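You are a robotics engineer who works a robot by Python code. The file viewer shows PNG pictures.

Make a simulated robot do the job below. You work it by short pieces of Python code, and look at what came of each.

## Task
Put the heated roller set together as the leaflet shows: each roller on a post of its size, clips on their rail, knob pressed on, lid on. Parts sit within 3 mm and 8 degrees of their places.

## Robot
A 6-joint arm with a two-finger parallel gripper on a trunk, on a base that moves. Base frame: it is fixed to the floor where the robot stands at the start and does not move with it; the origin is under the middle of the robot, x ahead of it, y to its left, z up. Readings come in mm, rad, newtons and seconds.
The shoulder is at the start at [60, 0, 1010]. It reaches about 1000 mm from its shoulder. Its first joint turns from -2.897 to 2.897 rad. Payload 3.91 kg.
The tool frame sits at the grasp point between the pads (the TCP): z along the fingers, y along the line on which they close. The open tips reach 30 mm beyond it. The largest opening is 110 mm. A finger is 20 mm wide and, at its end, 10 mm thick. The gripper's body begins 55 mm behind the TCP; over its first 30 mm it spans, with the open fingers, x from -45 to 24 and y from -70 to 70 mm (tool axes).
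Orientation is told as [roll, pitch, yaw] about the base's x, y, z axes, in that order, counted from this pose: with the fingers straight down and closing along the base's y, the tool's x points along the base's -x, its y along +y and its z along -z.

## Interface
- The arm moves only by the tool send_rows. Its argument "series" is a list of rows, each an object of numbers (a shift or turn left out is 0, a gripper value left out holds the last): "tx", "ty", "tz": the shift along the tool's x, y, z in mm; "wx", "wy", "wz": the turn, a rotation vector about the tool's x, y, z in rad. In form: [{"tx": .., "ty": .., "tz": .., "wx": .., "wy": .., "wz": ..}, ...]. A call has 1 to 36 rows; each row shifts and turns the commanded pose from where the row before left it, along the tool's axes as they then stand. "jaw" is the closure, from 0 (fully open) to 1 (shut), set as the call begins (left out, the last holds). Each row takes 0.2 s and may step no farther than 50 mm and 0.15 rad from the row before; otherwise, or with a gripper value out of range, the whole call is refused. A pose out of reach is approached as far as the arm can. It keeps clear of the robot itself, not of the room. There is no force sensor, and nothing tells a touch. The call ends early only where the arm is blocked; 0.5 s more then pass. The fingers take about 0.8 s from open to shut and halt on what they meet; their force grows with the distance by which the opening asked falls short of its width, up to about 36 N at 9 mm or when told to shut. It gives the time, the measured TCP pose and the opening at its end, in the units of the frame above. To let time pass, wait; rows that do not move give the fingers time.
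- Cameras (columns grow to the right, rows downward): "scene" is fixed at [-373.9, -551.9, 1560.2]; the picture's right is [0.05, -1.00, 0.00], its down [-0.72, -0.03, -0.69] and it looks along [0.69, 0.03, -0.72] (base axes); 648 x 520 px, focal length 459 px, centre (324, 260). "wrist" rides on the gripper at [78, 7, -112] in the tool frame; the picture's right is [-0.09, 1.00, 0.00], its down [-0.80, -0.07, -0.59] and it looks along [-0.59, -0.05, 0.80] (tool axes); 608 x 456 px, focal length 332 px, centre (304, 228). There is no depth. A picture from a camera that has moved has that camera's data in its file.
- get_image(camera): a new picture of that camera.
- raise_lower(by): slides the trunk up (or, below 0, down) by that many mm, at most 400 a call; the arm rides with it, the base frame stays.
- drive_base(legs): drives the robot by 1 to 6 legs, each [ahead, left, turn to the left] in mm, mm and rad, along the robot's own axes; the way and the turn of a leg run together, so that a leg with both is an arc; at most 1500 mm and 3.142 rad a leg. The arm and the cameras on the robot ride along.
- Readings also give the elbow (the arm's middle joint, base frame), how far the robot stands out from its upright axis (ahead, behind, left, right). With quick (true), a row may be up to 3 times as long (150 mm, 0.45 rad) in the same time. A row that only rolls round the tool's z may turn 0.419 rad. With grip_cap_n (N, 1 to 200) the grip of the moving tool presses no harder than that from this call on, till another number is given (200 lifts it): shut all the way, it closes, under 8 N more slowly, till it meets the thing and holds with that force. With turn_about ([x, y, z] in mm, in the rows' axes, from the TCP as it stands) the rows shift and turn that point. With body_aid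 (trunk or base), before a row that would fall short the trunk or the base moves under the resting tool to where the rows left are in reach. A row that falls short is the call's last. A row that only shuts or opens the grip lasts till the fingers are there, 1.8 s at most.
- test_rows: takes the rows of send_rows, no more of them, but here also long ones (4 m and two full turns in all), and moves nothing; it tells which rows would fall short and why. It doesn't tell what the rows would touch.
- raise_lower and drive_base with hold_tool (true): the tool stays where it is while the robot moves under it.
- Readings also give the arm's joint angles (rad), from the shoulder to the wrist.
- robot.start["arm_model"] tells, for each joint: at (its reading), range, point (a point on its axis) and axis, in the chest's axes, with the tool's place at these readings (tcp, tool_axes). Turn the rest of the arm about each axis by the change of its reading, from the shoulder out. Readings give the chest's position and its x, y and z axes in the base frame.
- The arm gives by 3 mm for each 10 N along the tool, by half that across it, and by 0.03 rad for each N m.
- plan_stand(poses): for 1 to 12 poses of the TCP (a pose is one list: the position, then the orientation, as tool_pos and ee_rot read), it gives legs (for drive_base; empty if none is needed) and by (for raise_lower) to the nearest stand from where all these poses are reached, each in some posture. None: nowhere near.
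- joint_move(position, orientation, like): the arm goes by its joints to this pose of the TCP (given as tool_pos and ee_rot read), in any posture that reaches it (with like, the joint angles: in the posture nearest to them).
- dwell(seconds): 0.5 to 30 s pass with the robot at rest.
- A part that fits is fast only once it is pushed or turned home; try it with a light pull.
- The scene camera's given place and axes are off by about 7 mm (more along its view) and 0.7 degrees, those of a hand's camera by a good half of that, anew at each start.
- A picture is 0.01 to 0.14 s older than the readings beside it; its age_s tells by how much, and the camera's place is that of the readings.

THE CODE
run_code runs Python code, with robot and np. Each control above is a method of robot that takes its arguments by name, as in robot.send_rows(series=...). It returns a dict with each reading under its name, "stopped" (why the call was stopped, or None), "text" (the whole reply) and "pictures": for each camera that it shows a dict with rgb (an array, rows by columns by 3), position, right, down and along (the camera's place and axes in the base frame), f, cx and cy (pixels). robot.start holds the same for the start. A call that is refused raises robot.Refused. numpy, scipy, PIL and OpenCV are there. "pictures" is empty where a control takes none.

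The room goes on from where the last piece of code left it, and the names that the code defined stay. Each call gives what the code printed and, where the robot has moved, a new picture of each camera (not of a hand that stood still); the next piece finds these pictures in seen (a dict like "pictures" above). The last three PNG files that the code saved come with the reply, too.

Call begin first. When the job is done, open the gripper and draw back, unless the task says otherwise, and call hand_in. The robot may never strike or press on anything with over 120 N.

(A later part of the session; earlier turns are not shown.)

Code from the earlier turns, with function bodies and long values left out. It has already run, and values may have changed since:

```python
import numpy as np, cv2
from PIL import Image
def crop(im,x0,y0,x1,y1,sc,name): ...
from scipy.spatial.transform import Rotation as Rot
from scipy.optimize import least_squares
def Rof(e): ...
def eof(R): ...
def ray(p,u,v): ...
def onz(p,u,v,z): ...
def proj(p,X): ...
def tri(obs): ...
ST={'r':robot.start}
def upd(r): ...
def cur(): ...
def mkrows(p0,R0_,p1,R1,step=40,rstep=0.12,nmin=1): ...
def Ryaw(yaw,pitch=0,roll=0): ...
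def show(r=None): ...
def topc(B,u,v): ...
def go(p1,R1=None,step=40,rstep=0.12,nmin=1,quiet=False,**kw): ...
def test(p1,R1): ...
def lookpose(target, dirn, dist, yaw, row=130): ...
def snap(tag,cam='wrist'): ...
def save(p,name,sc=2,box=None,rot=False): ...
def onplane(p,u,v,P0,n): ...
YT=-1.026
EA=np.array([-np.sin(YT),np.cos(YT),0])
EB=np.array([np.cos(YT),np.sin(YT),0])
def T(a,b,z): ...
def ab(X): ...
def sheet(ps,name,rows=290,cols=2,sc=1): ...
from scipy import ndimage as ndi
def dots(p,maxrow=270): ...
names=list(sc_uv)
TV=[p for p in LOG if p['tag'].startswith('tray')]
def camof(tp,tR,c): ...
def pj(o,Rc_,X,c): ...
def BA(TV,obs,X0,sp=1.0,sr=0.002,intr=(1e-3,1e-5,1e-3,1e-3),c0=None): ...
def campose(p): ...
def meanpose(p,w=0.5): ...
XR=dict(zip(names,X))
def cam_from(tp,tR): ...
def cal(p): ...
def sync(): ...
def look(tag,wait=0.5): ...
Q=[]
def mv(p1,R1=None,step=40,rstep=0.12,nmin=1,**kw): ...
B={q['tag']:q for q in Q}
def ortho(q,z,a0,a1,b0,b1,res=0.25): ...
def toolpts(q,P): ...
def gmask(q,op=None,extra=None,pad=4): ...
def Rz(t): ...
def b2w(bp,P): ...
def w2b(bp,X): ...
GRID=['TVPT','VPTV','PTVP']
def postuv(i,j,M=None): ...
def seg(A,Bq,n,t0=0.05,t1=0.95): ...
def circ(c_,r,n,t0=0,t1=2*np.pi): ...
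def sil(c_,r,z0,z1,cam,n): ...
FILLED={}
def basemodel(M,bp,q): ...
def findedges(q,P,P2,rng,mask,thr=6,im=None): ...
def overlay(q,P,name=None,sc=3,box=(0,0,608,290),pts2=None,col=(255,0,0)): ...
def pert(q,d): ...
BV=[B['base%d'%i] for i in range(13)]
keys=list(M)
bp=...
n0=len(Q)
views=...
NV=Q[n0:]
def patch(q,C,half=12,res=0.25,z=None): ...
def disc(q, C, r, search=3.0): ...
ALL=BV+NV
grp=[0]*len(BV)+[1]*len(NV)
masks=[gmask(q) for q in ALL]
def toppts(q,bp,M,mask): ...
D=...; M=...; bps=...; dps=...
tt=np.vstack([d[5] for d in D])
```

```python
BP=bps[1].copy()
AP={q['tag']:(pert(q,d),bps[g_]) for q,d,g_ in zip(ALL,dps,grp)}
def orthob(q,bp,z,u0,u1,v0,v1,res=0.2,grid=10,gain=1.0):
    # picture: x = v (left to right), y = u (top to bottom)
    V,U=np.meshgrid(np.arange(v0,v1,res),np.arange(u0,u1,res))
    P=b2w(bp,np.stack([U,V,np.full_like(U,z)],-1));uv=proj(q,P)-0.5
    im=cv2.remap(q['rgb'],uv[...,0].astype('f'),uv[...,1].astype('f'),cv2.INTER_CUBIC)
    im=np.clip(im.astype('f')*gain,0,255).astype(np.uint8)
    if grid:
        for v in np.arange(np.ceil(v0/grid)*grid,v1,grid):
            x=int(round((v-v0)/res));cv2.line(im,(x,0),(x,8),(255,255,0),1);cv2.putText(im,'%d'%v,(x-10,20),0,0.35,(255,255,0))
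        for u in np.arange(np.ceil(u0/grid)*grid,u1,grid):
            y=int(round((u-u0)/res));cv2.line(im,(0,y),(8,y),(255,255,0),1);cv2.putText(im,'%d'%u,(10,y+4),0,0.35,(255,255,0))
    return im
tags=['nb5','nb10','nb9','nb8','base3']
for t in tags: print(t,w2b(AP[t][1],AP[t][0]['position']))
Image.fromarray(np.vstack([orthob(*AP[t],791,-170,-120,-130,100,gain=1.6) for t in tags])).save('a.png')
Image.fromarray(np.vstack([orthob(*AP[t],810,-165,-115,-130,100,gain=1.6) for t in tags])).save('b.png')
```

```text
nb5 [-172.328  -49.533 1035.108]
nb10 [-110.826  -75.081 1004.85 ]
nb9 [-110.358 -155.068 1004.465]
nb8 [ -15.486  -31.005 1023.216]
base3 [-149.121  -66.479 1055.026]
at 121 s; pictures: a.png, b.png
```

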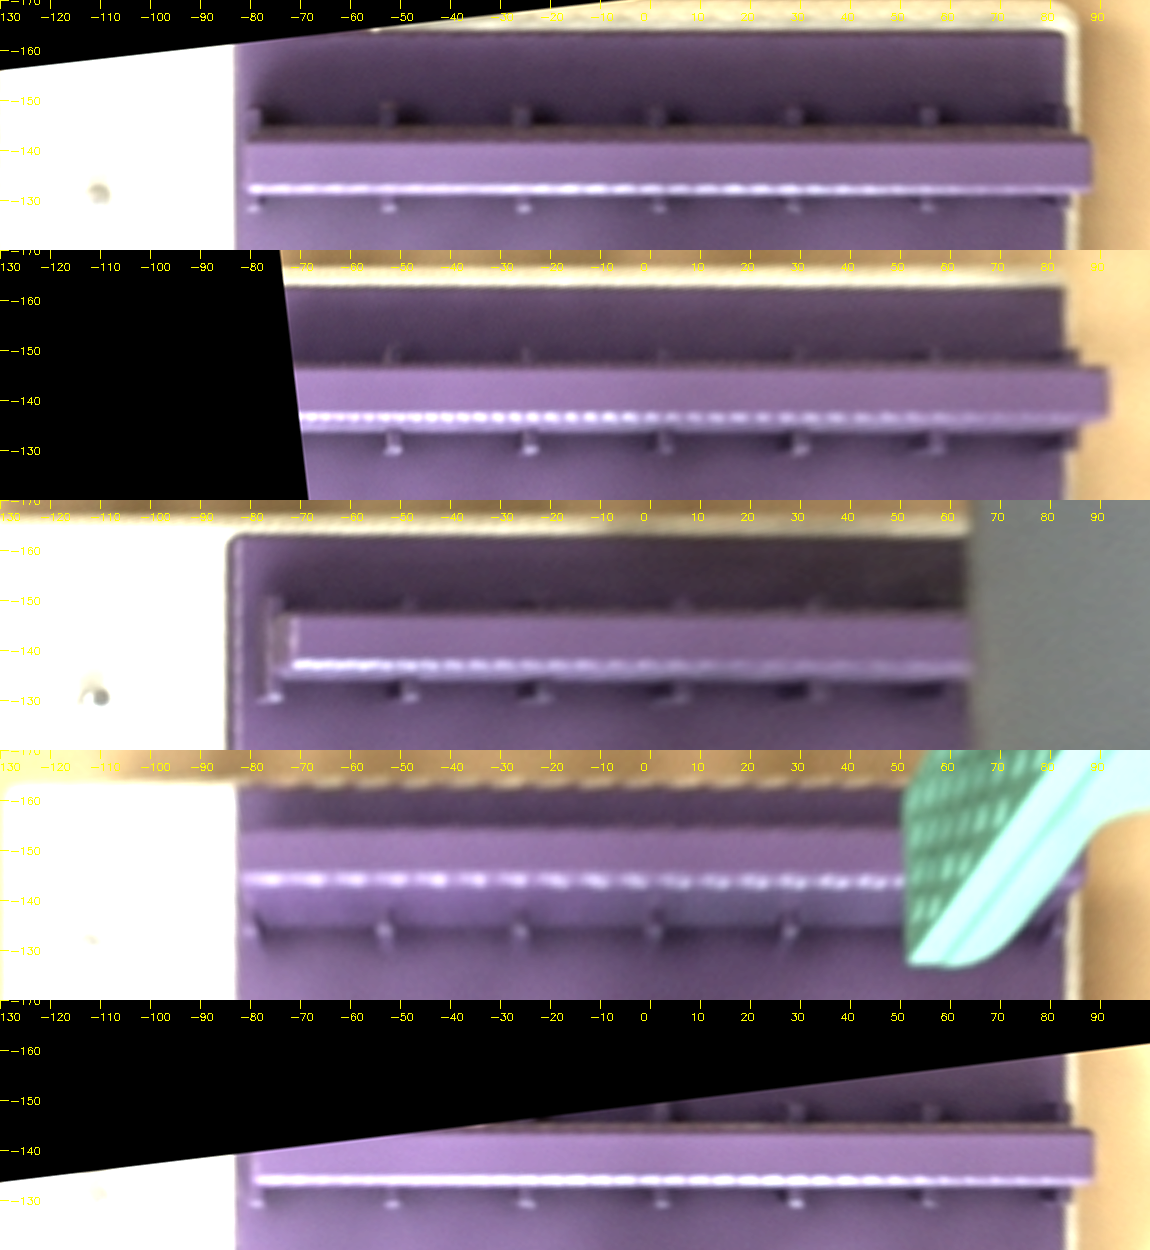

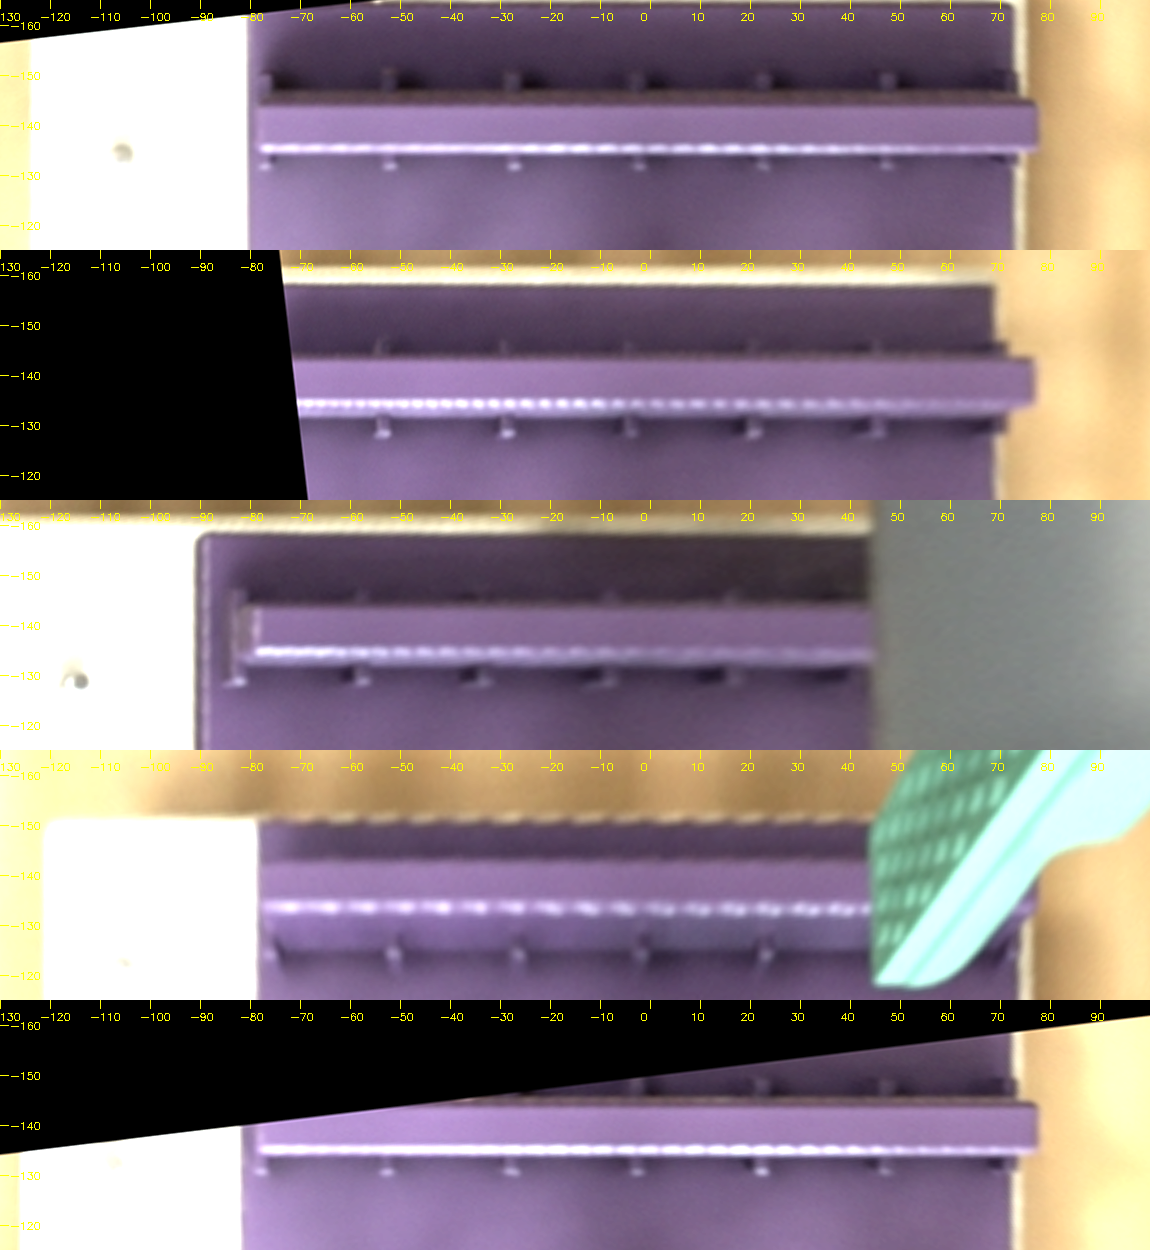

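```python
mv(T(200,560,960),Rof([0,0,YT]))
FQ=[]
def jaw(op,cap=None):
    kw={} if cap is None else dict(grip_cap_n=cap)
    r=upd(robot.send_rows(series=[dict(jaw=float(np.clip(1-op/110.,0,1)))],**kw));return r
for op in (110,70,40,20):
    r=jaw(op);q=look('f%d'%op);FQ.append(q);print(op,r['opening'],q['open'])
def orthot(q,x,y0,y1,z0,z1,res=0.15):
    Y,Z=np.meshgrid(np.arange(y0,y1,res),np.arange(z0,z1,res))
    P=toolpts(q,np.stack([np.full_like(Y,x),Y,Z],-1));uv=proj(q,P)-0.5
    im=cv2.remap(q['rgb'],uv[...,0].astype('f'),uv[...,1].astype('f'),cv2.INTER_CUBIC).copy()
    for v in np.arange(np.ceil(y0/10)*10,y1,10):
        xx=int(round((v-y0)/res));cv2.line(im,(xx,0),(xx,im.shape[0]),(255,0,0),1);cv2.putText(im,'%d'%v,(xx+2,12),0,0.4,(255,255,0))
    for u in np.arange(np.ceil(z0/10)*10,z1,10):
        y=int(round((u-z0)/res));cv2.line(im,(0,y),(im.shape[1],y),(255,0,0),1);cv2.putText(im,'%d'%u,(2,y-2),0,0.4,(255,255,0))
    return im
Image.fromarray(np.vstack([orthot(FQ[0],10,-90,90,-45,38),orthot(FQ[2],10,-90,90,-45,38)])).save('a.png')
Image.fromarray(np.vstack([overlay(q,None,sc=3,box=(140,130,480,290)) for q in FQ[1:]])).save('b.png')
```

```text
Traceback (most recent call last):
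  File "code22", line 8, in <module>
    r=jaw(op);q=look('f%d'%op);FQ.append(q);print(op,r['opening'],q['open'])
  File "code22", line 6, in jaw
    r=upd(robot.send_rows(series=[dict(jaw=float(np.clip(1-op/110.,0,1)))],**kw));return r
          ~~~~~~~~~~~~~~~^^^^^^^^^^^^^^^^^^^^^^^^^^^^^^^^^^^^^^^^^^^^^^^^^^^^^^^
Refused: a row must be an object with the names that the interface gives
at 123 s; pictures: scene, wrist
```

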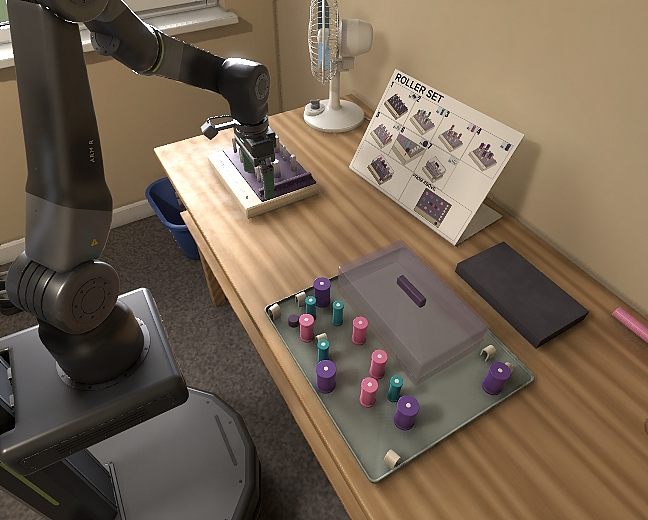

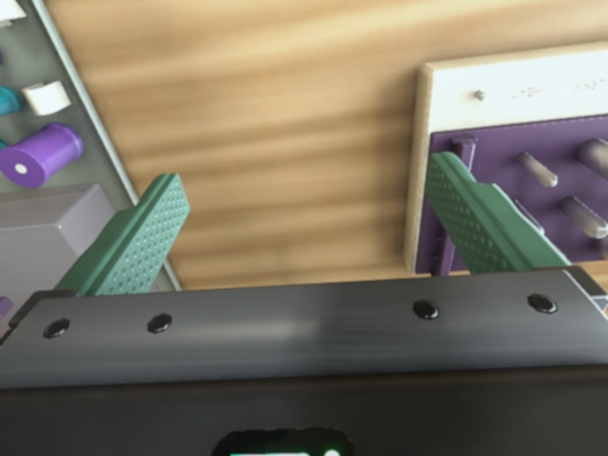

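```python
def jaw(op,cap=None,n=1):
    kw={} if cap is None else dict(grip_cap_n=cap)
    r=upd(robot.send_rows(series=[dict(tx=0.0)]*n,jaw=float(np.clip(1-op/110.,0,1)),**kw));return r
FQ=[]
for op in (110,70,40,20):
    r=jaw(op);q=look('f%d'%op);FQ.append(q);print(op,r['opening'],q['open'],r['time'])
def orthot(q,x,y0,y1,z0,z1,res=0.15):
    Y,Z=np.meshgrid(np.arange(y0,y1,res),np.arange(z0,z1,res))
    P=toolpts(q,np.stack([np.full_like(Y,x),Y,Z],-1));uv=proj(q,P)-0.5
    im=cv2.remap(q['rgb'],uv[...,0].astype('f'),uv[...,1].astype('f'),cv2.INTER_CUBIC).copy()
    for v in np.arange(np.ceil(y0/10)*10,y1,10):
        xx=int(round((v-y0)/res));cv2.line(im,(xx,0),(xx,im.shape[0]),(255,0,0),1);cv2.putText(im,'%d'%v,(xx+2,12),0,0.4,(255,255,0))
    for u in np.arange(np.ceil(z0/10)*10,z1,10):
        y=int(round((u-z0)/res));cv2.line(im,(0,y),(im.shape[1],y),(255,0,0),1);cv2.putText(im,'%d'%u,(2,y-2),0,0.4,(255,255,0))
    return im
Image.fromarray(np.vstack([orthot(FQ[0],10,-90,90,-45,38),orthot(FQ[2],10,-90,90,-45,38)])).save('a.png')
Image.fromarray(np.vstack([overlay(q,None,sc=3,box=(140,130,480,290)) for q in FQ[1:]])).save('b.png')
```

```text
110 110.3 110.3 123.0
70 70.1 70.1 124.5
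40 40.0 40.0 125.8
20 19.8 19.8 127.1
at 128 s; pictures: scene, wrist, a.png, b.png
```

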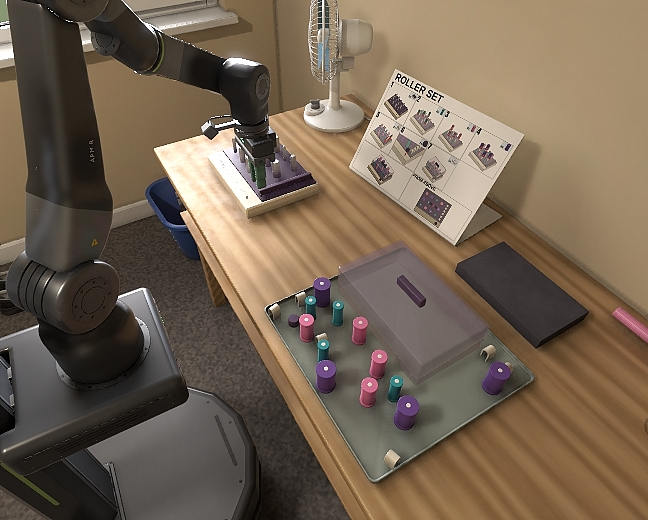

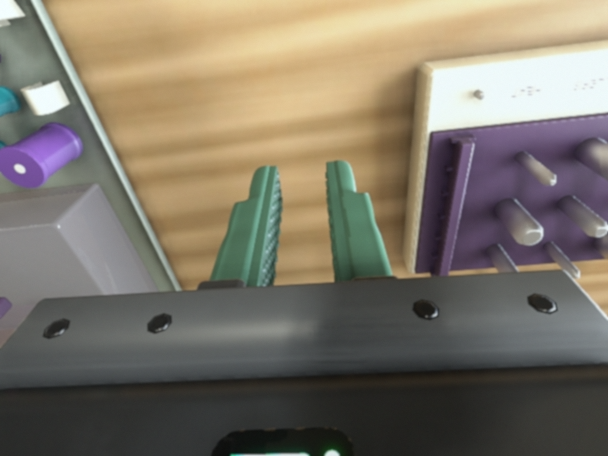

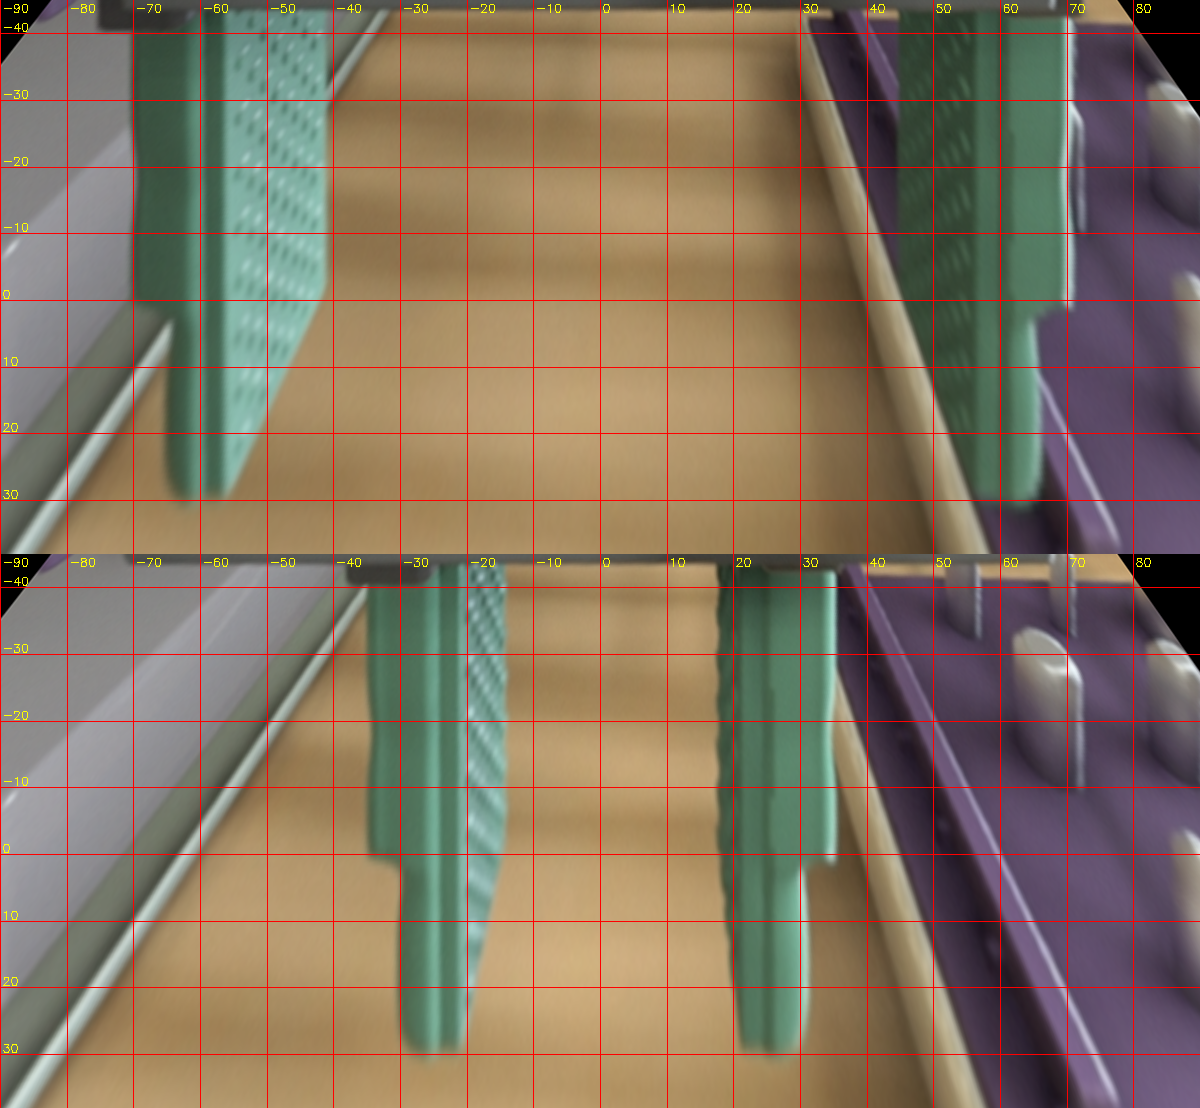

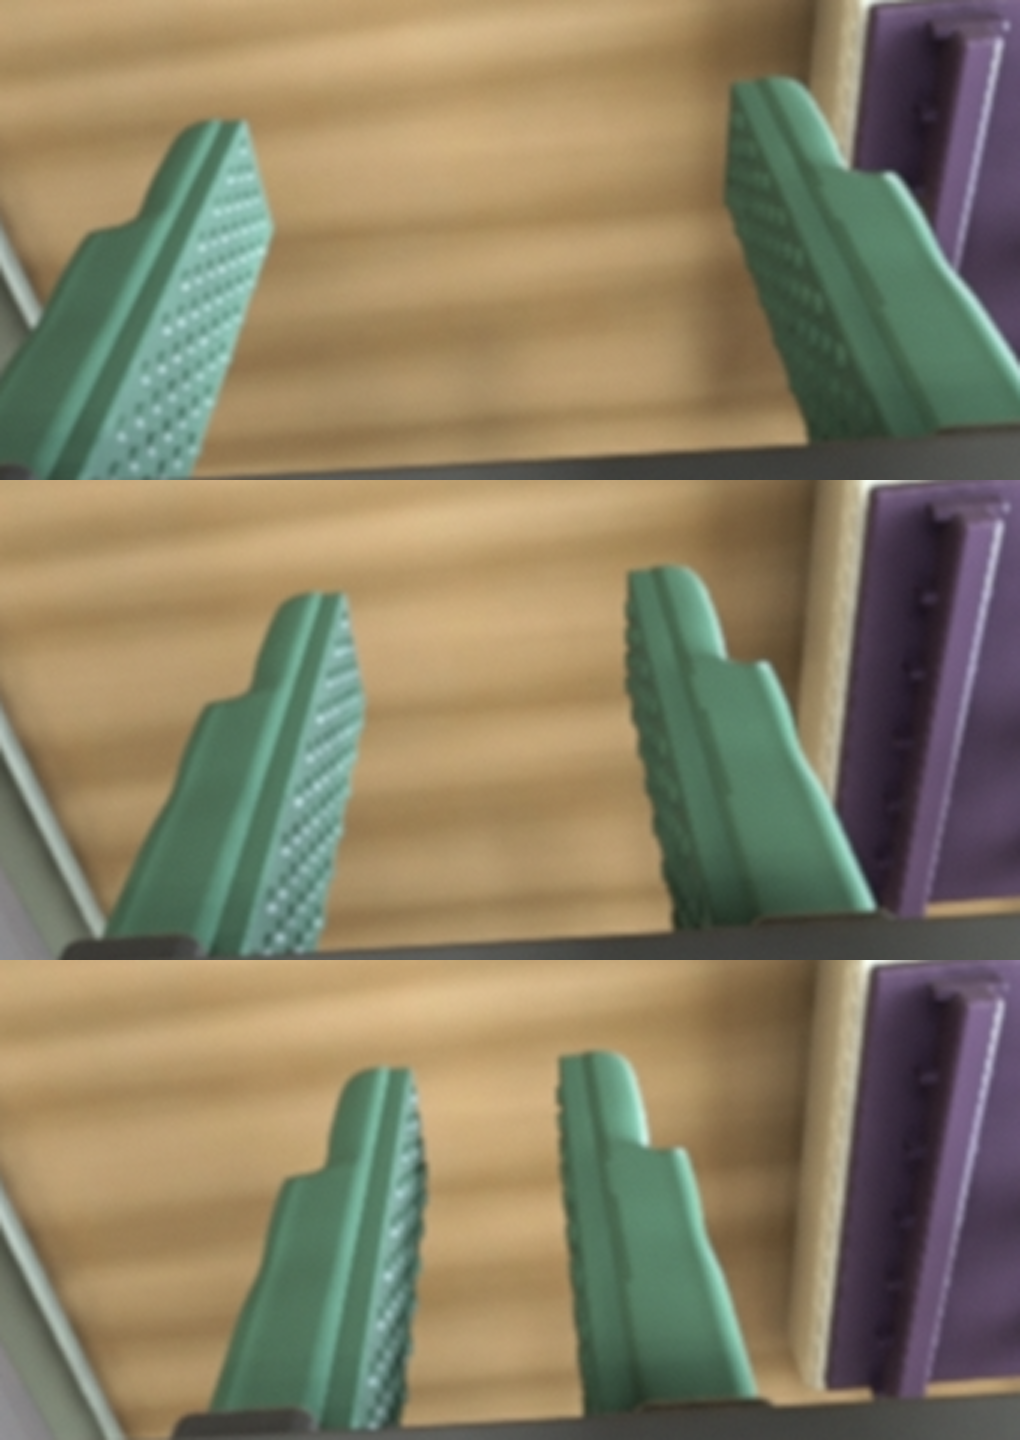

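```python
jaw(110)
n1=len(Q)
views=[(-60,500,900,0,0,0),(-70,510,900,1.57,0,0),(-90,520,900,-1.57,0,0),(-140,520,890,0,0,0),(-100,490,900,0.7,0,0),(-390,510,880,0,0,0),(-390,510,880,-1.2,0,0),(-380,510,880,1.2,0,0)]
for i,(a,b,z,y,pi_,ro) in enumerate(views):
    P=T(a,b,z);R=Rof([ro,pi_,YT+y])
    if i in (0,5): mv(T(a,b,930),R)
    mv(P,R);q=look('cl%d'%(i));print(q['err'],ST['r']['joint angles'])
sheet(Q[n1:],'a.png')
CV=Q[n1:]
```

```text
[-0.171 -0.819 -1.719  1.577 -3.312 -7.222] [-0.024, 0.485, 0.0, 1.969, -0.005, 0.688, 0.031]
[ 0.106 -1.968  0.12   2.714 -2.511 -3.001] [0.005, 0.499, 0.0, 1.934, -0.003, 0.709, -1.574]
[ 1.14  -2.689  0.449 -2.78  -1.766  0.232] [0.059, 0.52, 0.0, 1.899, -0.002, 0.721, 1.506]
[ 1.092 -2.035 -0.828 -5.834 -2.636 -0.519] [0.188, 0.564, 0.0, 1.866, -0.002, 0.705, -0.19]
[ 0.72  -1.489  0.98  -5.114  0.354  0.956] [0.094, 0.476, 0.0, 1.972, 0.0, 0.688, -0.801]
[ 0.282 -2.12   0.035 -4.326 -0.16   1.218] [0.7, 0.789, 0.0, 1.45, 0.003, 0.897, -0.709]
[ 1.419 -0.452  0.965 -1.946 -2.271 -2.06 ] [0.696, 0.789, 0.0, 1.445, 0.0, 0.904, 0.501]
[0.332 0.233 1.964 2.153 0.389 2.176] [0.682, 0.778, 0.0, 1.466, 0.0, 0.897, -1.888]
at 161 s; pictures: scene, wrist, a.png
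```

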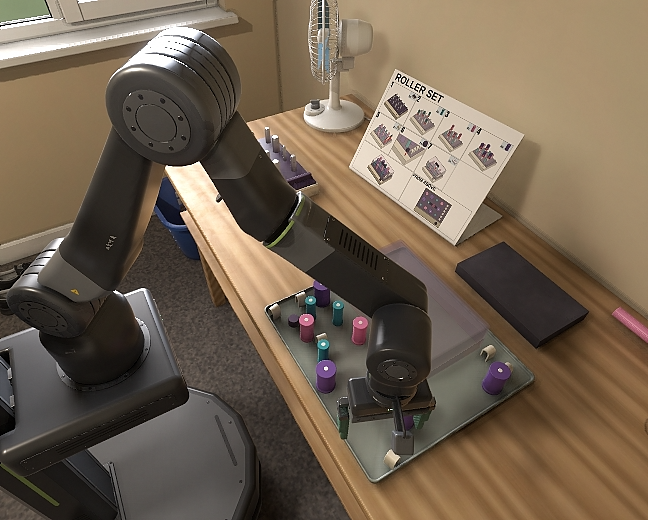

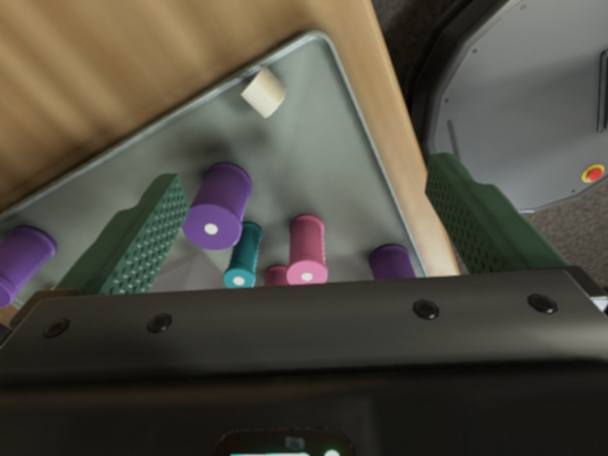

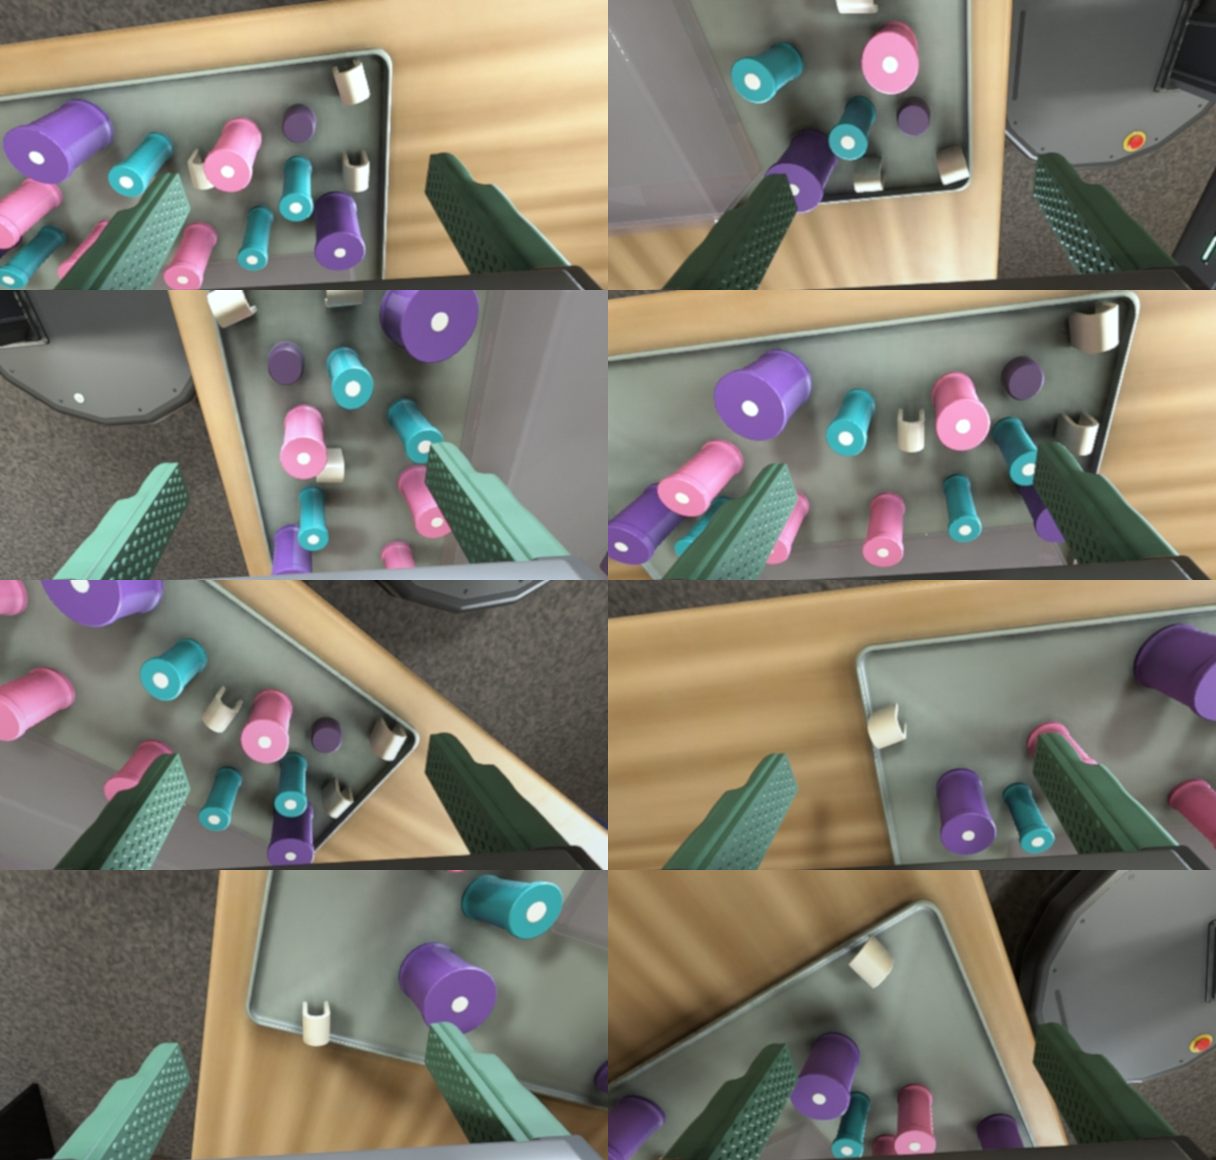

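```python
mv(T(-300,520,920),Rof([0,0,YT]))
TQ=[cal(p) for p in TV]
for q in TQ:q['open']=110
VV=TQ+CV
# refine rollers with all views
ob={k:[] for k in names}
for q in VV:
    d=dots(q)
    for k in names:
        e=np.hypot(*(d[:,:2]-proj(q,XR[k])).T) if len(d) else [99]
        if min(e)<3: ob[k].append((q,*d[np.argmin(e),:2]))
for k in names:
    X_,e=tri(ob[k]);print(k,ab(X_),ab(XR[k]),len(e),np.std(e))
# radius and bottom
def rfit(k,mode):
    out=[]
    for q,u,v in ob[k]:
        C=onz(q,u,v,XR[k][2]);r0={'T':12,'P':16,'V':20}[k[0]]
        t=np.arctan2(*(q['position']-C)[1::-1])
        if mode=='top':
            P,Tn=circ(C-[0,0,0.5],r0,24,t+1.6,t+2*np.pi-1.6)
            tg,n,ok=findedges(q,P,P+Tn,3,gmask(q),thr=15)
            rr=[np.linalg.norm(onz(q,*g,C[2]-0.5)[:2]-C[:2]) for g in tg[ok]]
            if len(rr)>10: out.append(np.median(rr))
    return np.median(out),np.std(out)
for k in names: print(k,rfit(k,'top'))
a=overlay(CV[3],None,sc=6,box=(200,60,450,180))
b=overlay(CV[6],None,sc=8,box=(280,115,360,190));c_=overlay(CV[5],None,sc=8,box=(240,105,320,180))
Image.fromarray(a).save('a.png');Image.fromarray(np.hstack([b,c_])).save('b.png')
```

```text
V1 [-40.392 589.333 814.499] [-40.428 589.468 814.466] 11 0.7904518009257598
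T1 [-69.443 546.554 814.324] [-69.304 546.65  814.484] 14 0.7885258138981077
T2 [-107.777  591.06   814.451] [-107.634  591.088  814.485] 17 0.7101159805851105
P1 [-109.706  515.896  814.616] [-109.469  515.956  814.49 ] 15 0.7337044515485934
P2 [-167.54  607.76  813.87] [-167.514  607.719  814.159] 14 0.503900601633428
T3 [-176.862  517.703  814.37 ] [-176.726  517.687  814.249] 16 0.5678564409249929
V2 [-225.211  496.255  814.567] [-225.271  496.273  814.217] 12 0.6204696921598096
P3 [-251.215  597.916  814.039] [-251.193  597.918  814.052] 13 0.5834122234622849
P4 [-291.685  549.603  813.777] [-291.47   549.496  814.085] 14 0.6217568919224469
T4 [-309.088  596.268  814.212] [-309.203  596.287  814.044] 14 0.7183722387936409
V3 [-357.093  586.88   814.145] [-357.154  586.758  814.023] 14 0.6206070102927373
V4 [-383.671  776.714  813.171] [-383.524  776.604  813.732] 4 0.21758618981911515
V1 (np.float64(18.975672864963695), np.float64(0.5010480640012391))
T1 (np.float64(11.634689489293802), np.float64(0.14660888335311495))
T2 (np.float64(11.287147093081181), np.float64(0.21462379506279106))
P1 (np.float64(15.016799023418713), np.float64(0.08815288835351612))
P2 (np.float64(15.01602767529201), np.float64(0.08936801338491228))
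T3 (np.float64(11.431986511148665), np.float64(0.20163940585584172))
V2 (np.float64(18.73384769171351), np.float64(0.2730878977314924))
P3 (np.float64(15.00310683679091), np.float64(0.09509230258409648))
P4 (np.float64(15.035684763832371), np.float64(0.07801306311142053))
T4 (np.float64(11.371258231600763), np.float64(0.16809454636751459))
V3 (np.float64(18.799692919744253), np.float64(0.13368955970981797))
V4 (np.float64(18.91786846407681), np.float64(0.2975926178812256))
at 164 s; pictures: scene, wrist, a.png, b.png
```

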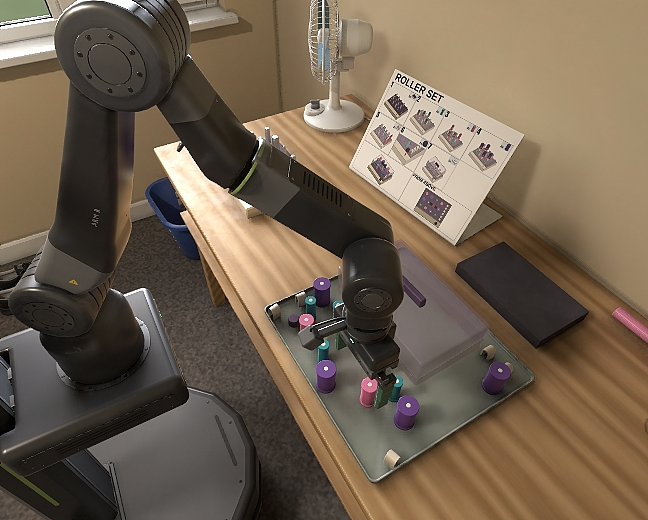

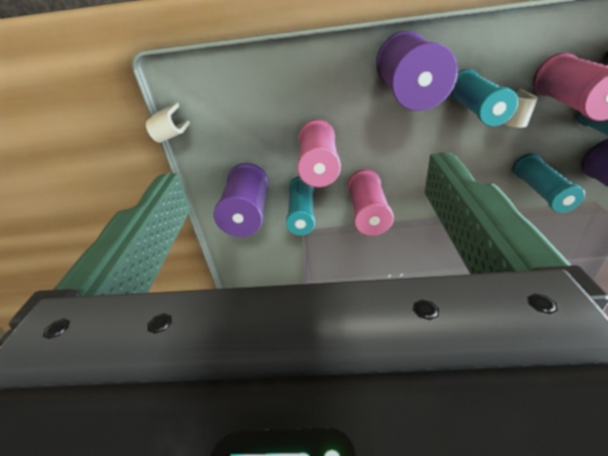

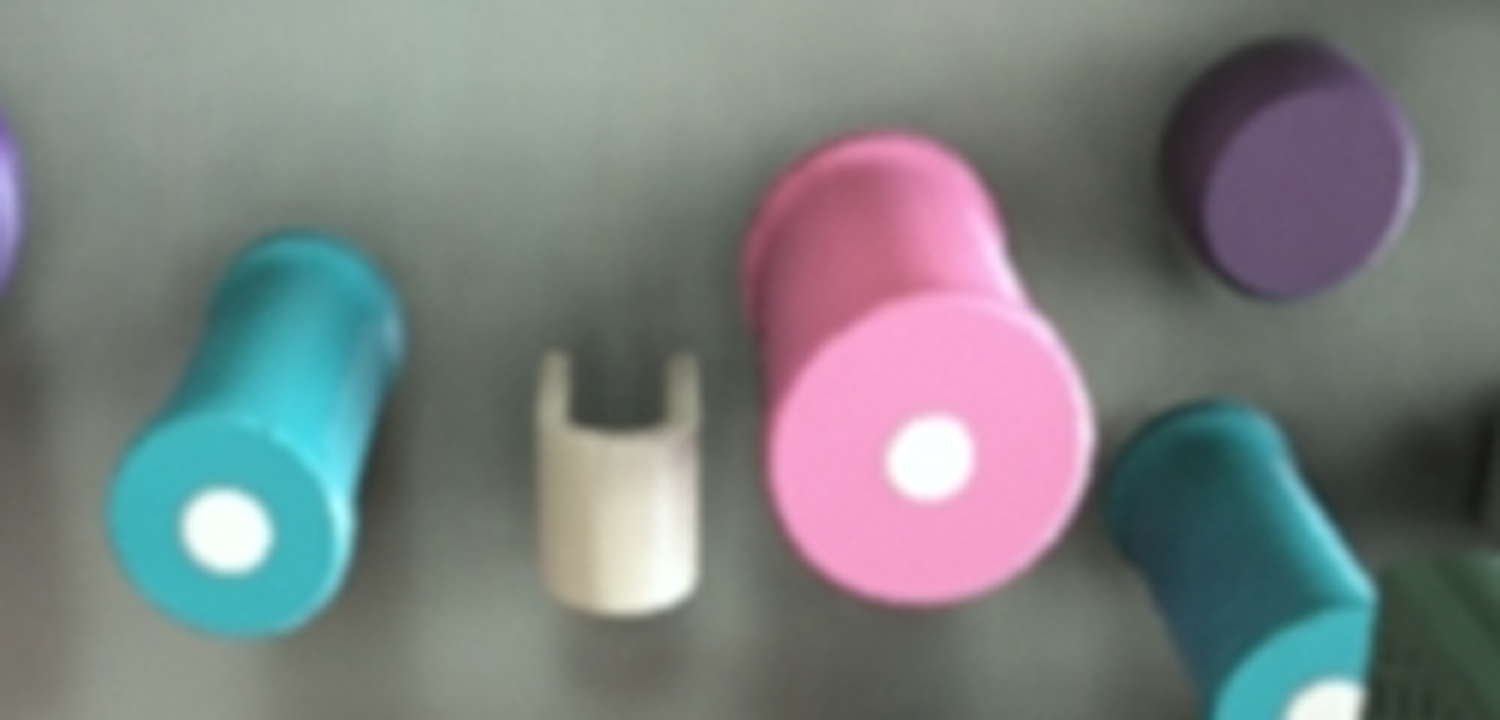

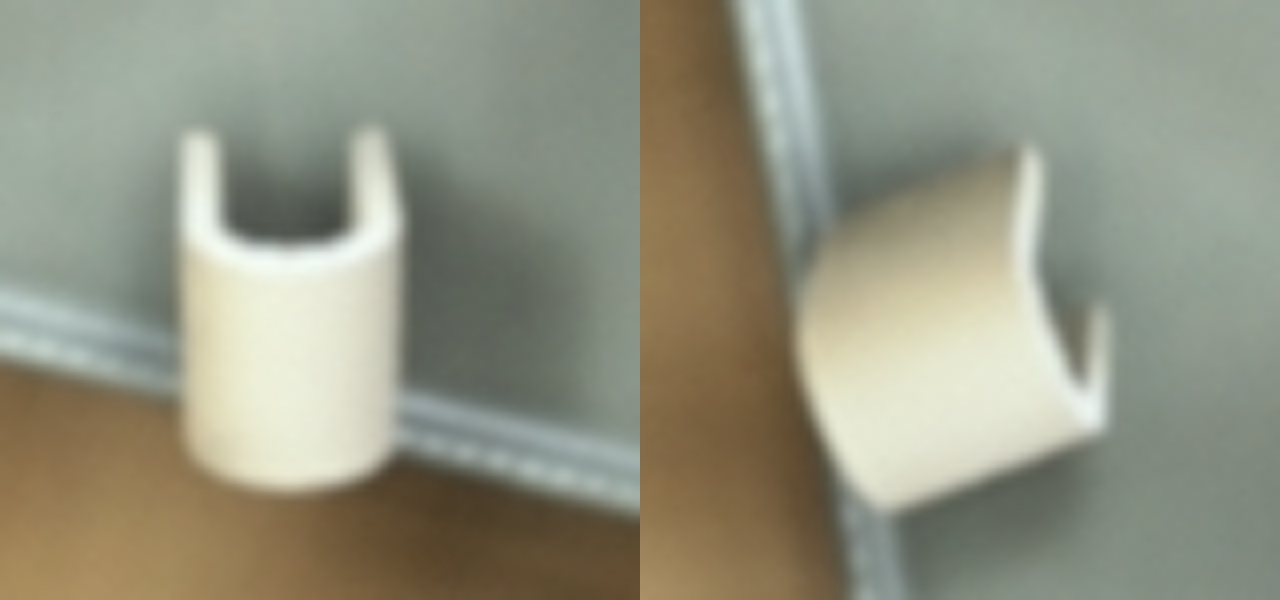

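```python
RAD={'T':11.4,'P':15.0,'V':18.9}
def bfit(k):
    out=[]
    for q,u,v in ob[k]:
        C=onz(q,u,v,814.2);r0=RAD[k[0]];d=q['position']-C
        if np.hypot(*d[:2])/d[2]<0.35: continue
        t=np.arctan2(d[1],d[0]);zb=756
        for rng in (5,2):
            P,Tn=circ([*C[:2],zb],r0,9,t-0.7,t+0.7)
            tg,n,ok=findedges(q,P,P+Tn,rng,gmask(q),thr=8)
            if ok.sum()<5: break
            J=((proj(q,P+[0,0,1])-proj(q,P))*n).sum(1)
            zb+=np.median((((tg-proj(q,P))*n).sum(1)/J)[ok])
        else: out.append(zb)
    return np.round(out,1)
for k in ['P2','P3','P4','T2','V3','T3']: print(k,bfit(k))
q=CV[6]
# clip leg tips seen in two views
print(ab(tri([(CV[6],280+200/8,115+128/8),(CV[5],240+(1030-640)/8,105+143/8)])[0]))
print(tri([(CV[6],280+372/8,115+125/8),(CV[5],240+(1102-640)/8,105+297/8)]))
```

```text
P2 [756.3 758.  758.1 756.1 757.1 758.3 757.8 758.1 756.2 758.2]
P3 [756.3 757.9 758.5 756.6 756.3 755.6 758.3 755.1 756.1 756.1 758.5]
P4 [754.8 756.4 755.4 756.5 758.4 755.6 754.8 755.4 754.6 754.5]
T2 [755.9 753.7 753.7 752.6 757.6 758.1 753.3 753.4 758.  752.  758.1 757.5 757.9 758.  758. ]
V3 [755.6 755.2 754.9 754.7 754.9 755.  754.5 754.6 754.4 755.1 756.4 754.4 754.7 753.6]
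T3 [753.7 753.3 756.7 752.5 758.4 758.5 757.9 757.9]
[-401.262  514.168  748.006]
(array([ -64.709, -657.749,  748.666]), [array([-0. , -0.1]), array([-0.1,  0.1])])
at 164 s; pictures: none, as the robot has not moved
```

```python
q=Q[-1]=Q[-1]
q=CV[0];ims=[]
for q,k in ((CV[0],'V2'),(CV[4],'T2'),(CV[7],'P4'),(CV[7],'V3')):
    uv=proj(q,XR[k]);d=dots(q);e=np.hypot(*(d[:,:2]-uv).T);C=onz(q,*d[e.argmin(),:2],814.2)
    t=np.arctan2(*(q['position']-C)[1::-1])
    P=np.vstack([circ([*C[:2],750],RAD[k[0]],9,t-1.3,t+1.3)[0],circ(C,RAD[k[0]],24)[0]])
    m=proj(q,[*C[:2],785]).astype(int);m[0]=max(m[0],62);ims.append(overlay(q,P,sc=5,box=(m[0]-60,m[1]-55,m[0]+60,m[1]+55)))
Image.fromarray(np.vstack([np.hstack(ims[:2]),np.hstack(ims[2:])])).save('a.png')
# clip: end-face profile, rectified
q=CV[6]
A_,_=tri([(CV[6],280+200/8,115+128/8),(CV[5],240+(1030-640)/8,105+143/8)]);B_,_=tri([(CV[6],280+372/8,115+125/8),(CV[5],240+(1102-640)/8,105+297/8)])
print(np.linalg.norm(A_-B_),ab(A_),ab(B_))
def orthoplane(q,O,ex,ey,x0,x1,y0,y1,res=0.1,grid=5):
    X_,Y_=np.meshgrid(np.arange(x0,x1,res),np.arange(y1,y0,-res))
    uv=proj(q,O+X_[...,None]*ex+Y_[...,None]*ey)-0.5
    im=cv2.remap(q['rgb'],uv[...,0].astype('f'),uv[...,1].astype('f'),cv2.INTER_CUBIC).copy()
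    for v in np.arange(np.ceil(x0/grid)*grid,x1,grid):
        for u in np.arange(np.ceil(y0/grid)*grid,y1,grid):
            cv2.circle(im,(int(round((v-x0)/res)),int(round((y1-u)/res))),2 if (u==0 or v==0) else 1,(255,0,0),-1)
    return im
ex=(B_-A_);ex[2]=0;ex/=np.linalg.norm(ex);O=(A_+B_)/2;O[2]=749;EZ=np.array([0,0,1.])
ey=np.cross(EZ,ex)
Image.fromarray(np.hstack([orthoplane(q,O,ex,EZ,-20,20,-10,40) for q in (CV[6],CV[5],TQ[8])])).save('b.png')
Image.fromarray(np.hstack([orthoplane(q,O+[0,0,25],ex,ey,-20,20,-30,30) for q in (CV[6],CV[5],CV[7])])).save('c.png')
```

```text
15.67457249090666 [-401.262  514.168  748.006] [-396.216  528.993  748.666]
at 164 s; pictures: a.png, b.png, c.png
```

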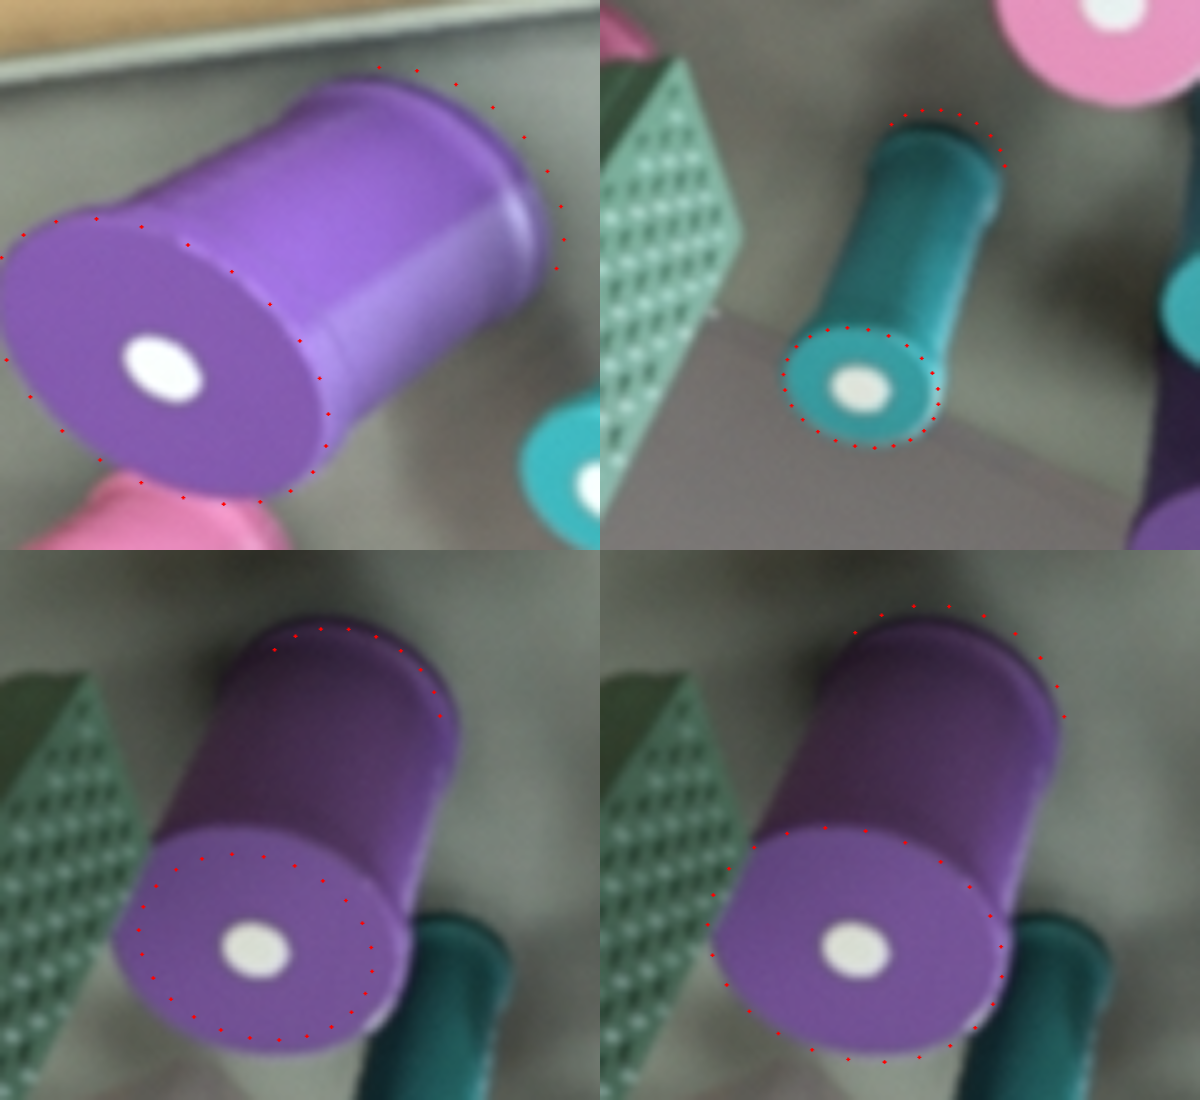

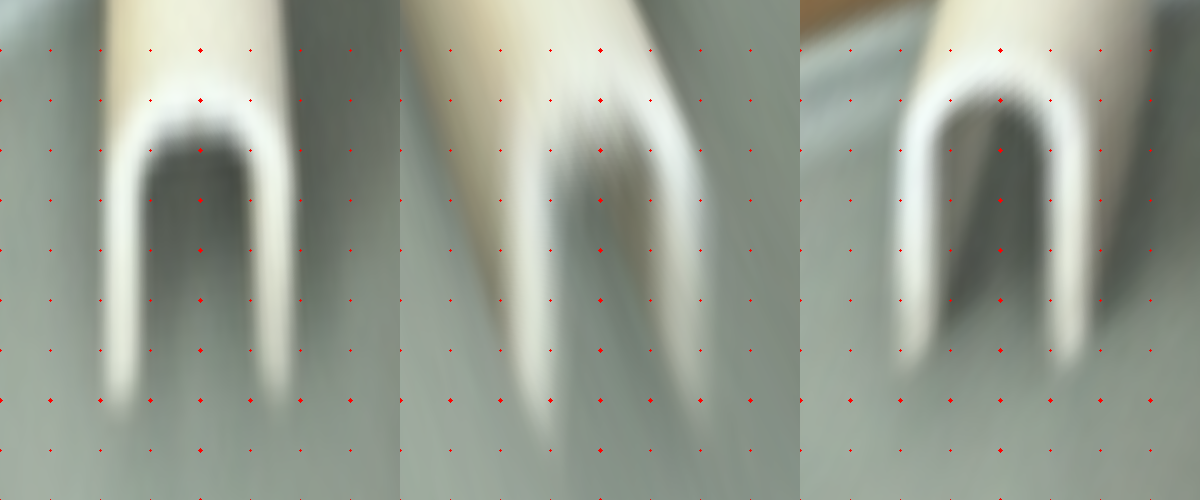

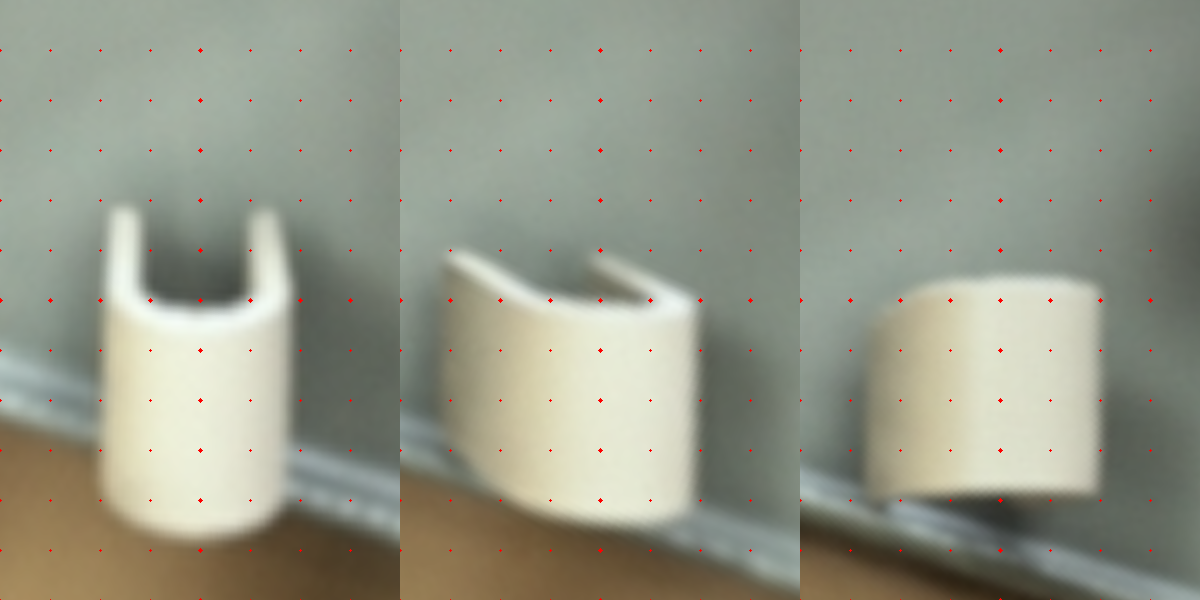

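```python
n2=len(Q)
views=[(-170,690,1010,0,0,0),(-170,720,1010,1.57,0,0),(-170,720,1010,-1.57,0,0),(-60,700,960,0,0,0),(-280,740,960,0,0,0)]
for i,(a,b,z,y,pi_,ro) in enumerate(views):
    P=T(a,b,z);R=Rof([ro,pi_,YT+y])
    mv(P,R);q=look('lid%d'%(i))
LV=Q[n2:]
sheet(LV,'a.png')
def orthog(q,z,a0,a1,b0,b1,res=0.5,grid=20):
    im=ortho(q,z,a0,a1,b0,b1,res).copy()
    for a in np.arange(np.ceil(a0/grid)*grid,a1,grid):
        x=int(round((a1-a)/res));cv2.line(im,(x,0),(x,8),(255,255,0),1);cv2.putText(im,'%d'%a,(x-14,20),0,0.33,(255,255,0))
    for b in np.arange(np.ceil(b0/grid)*grid,b1,grid):
        y=int(round((b1-b)/res));cv2.line(im,(0,y),(8,y),(255,255,0),1);cv2.putText(im,'%d'%b,(10,y+4),0,0.33,(255,255,0))
    return im
Image.fromarray(np.vstack([orthog(q,826,-430,10,590,840,0.45) for q in LV[:2]])).save('b.png')
```

```text
at 182 s; pictures: scene, wrist, a.png, b.png
```

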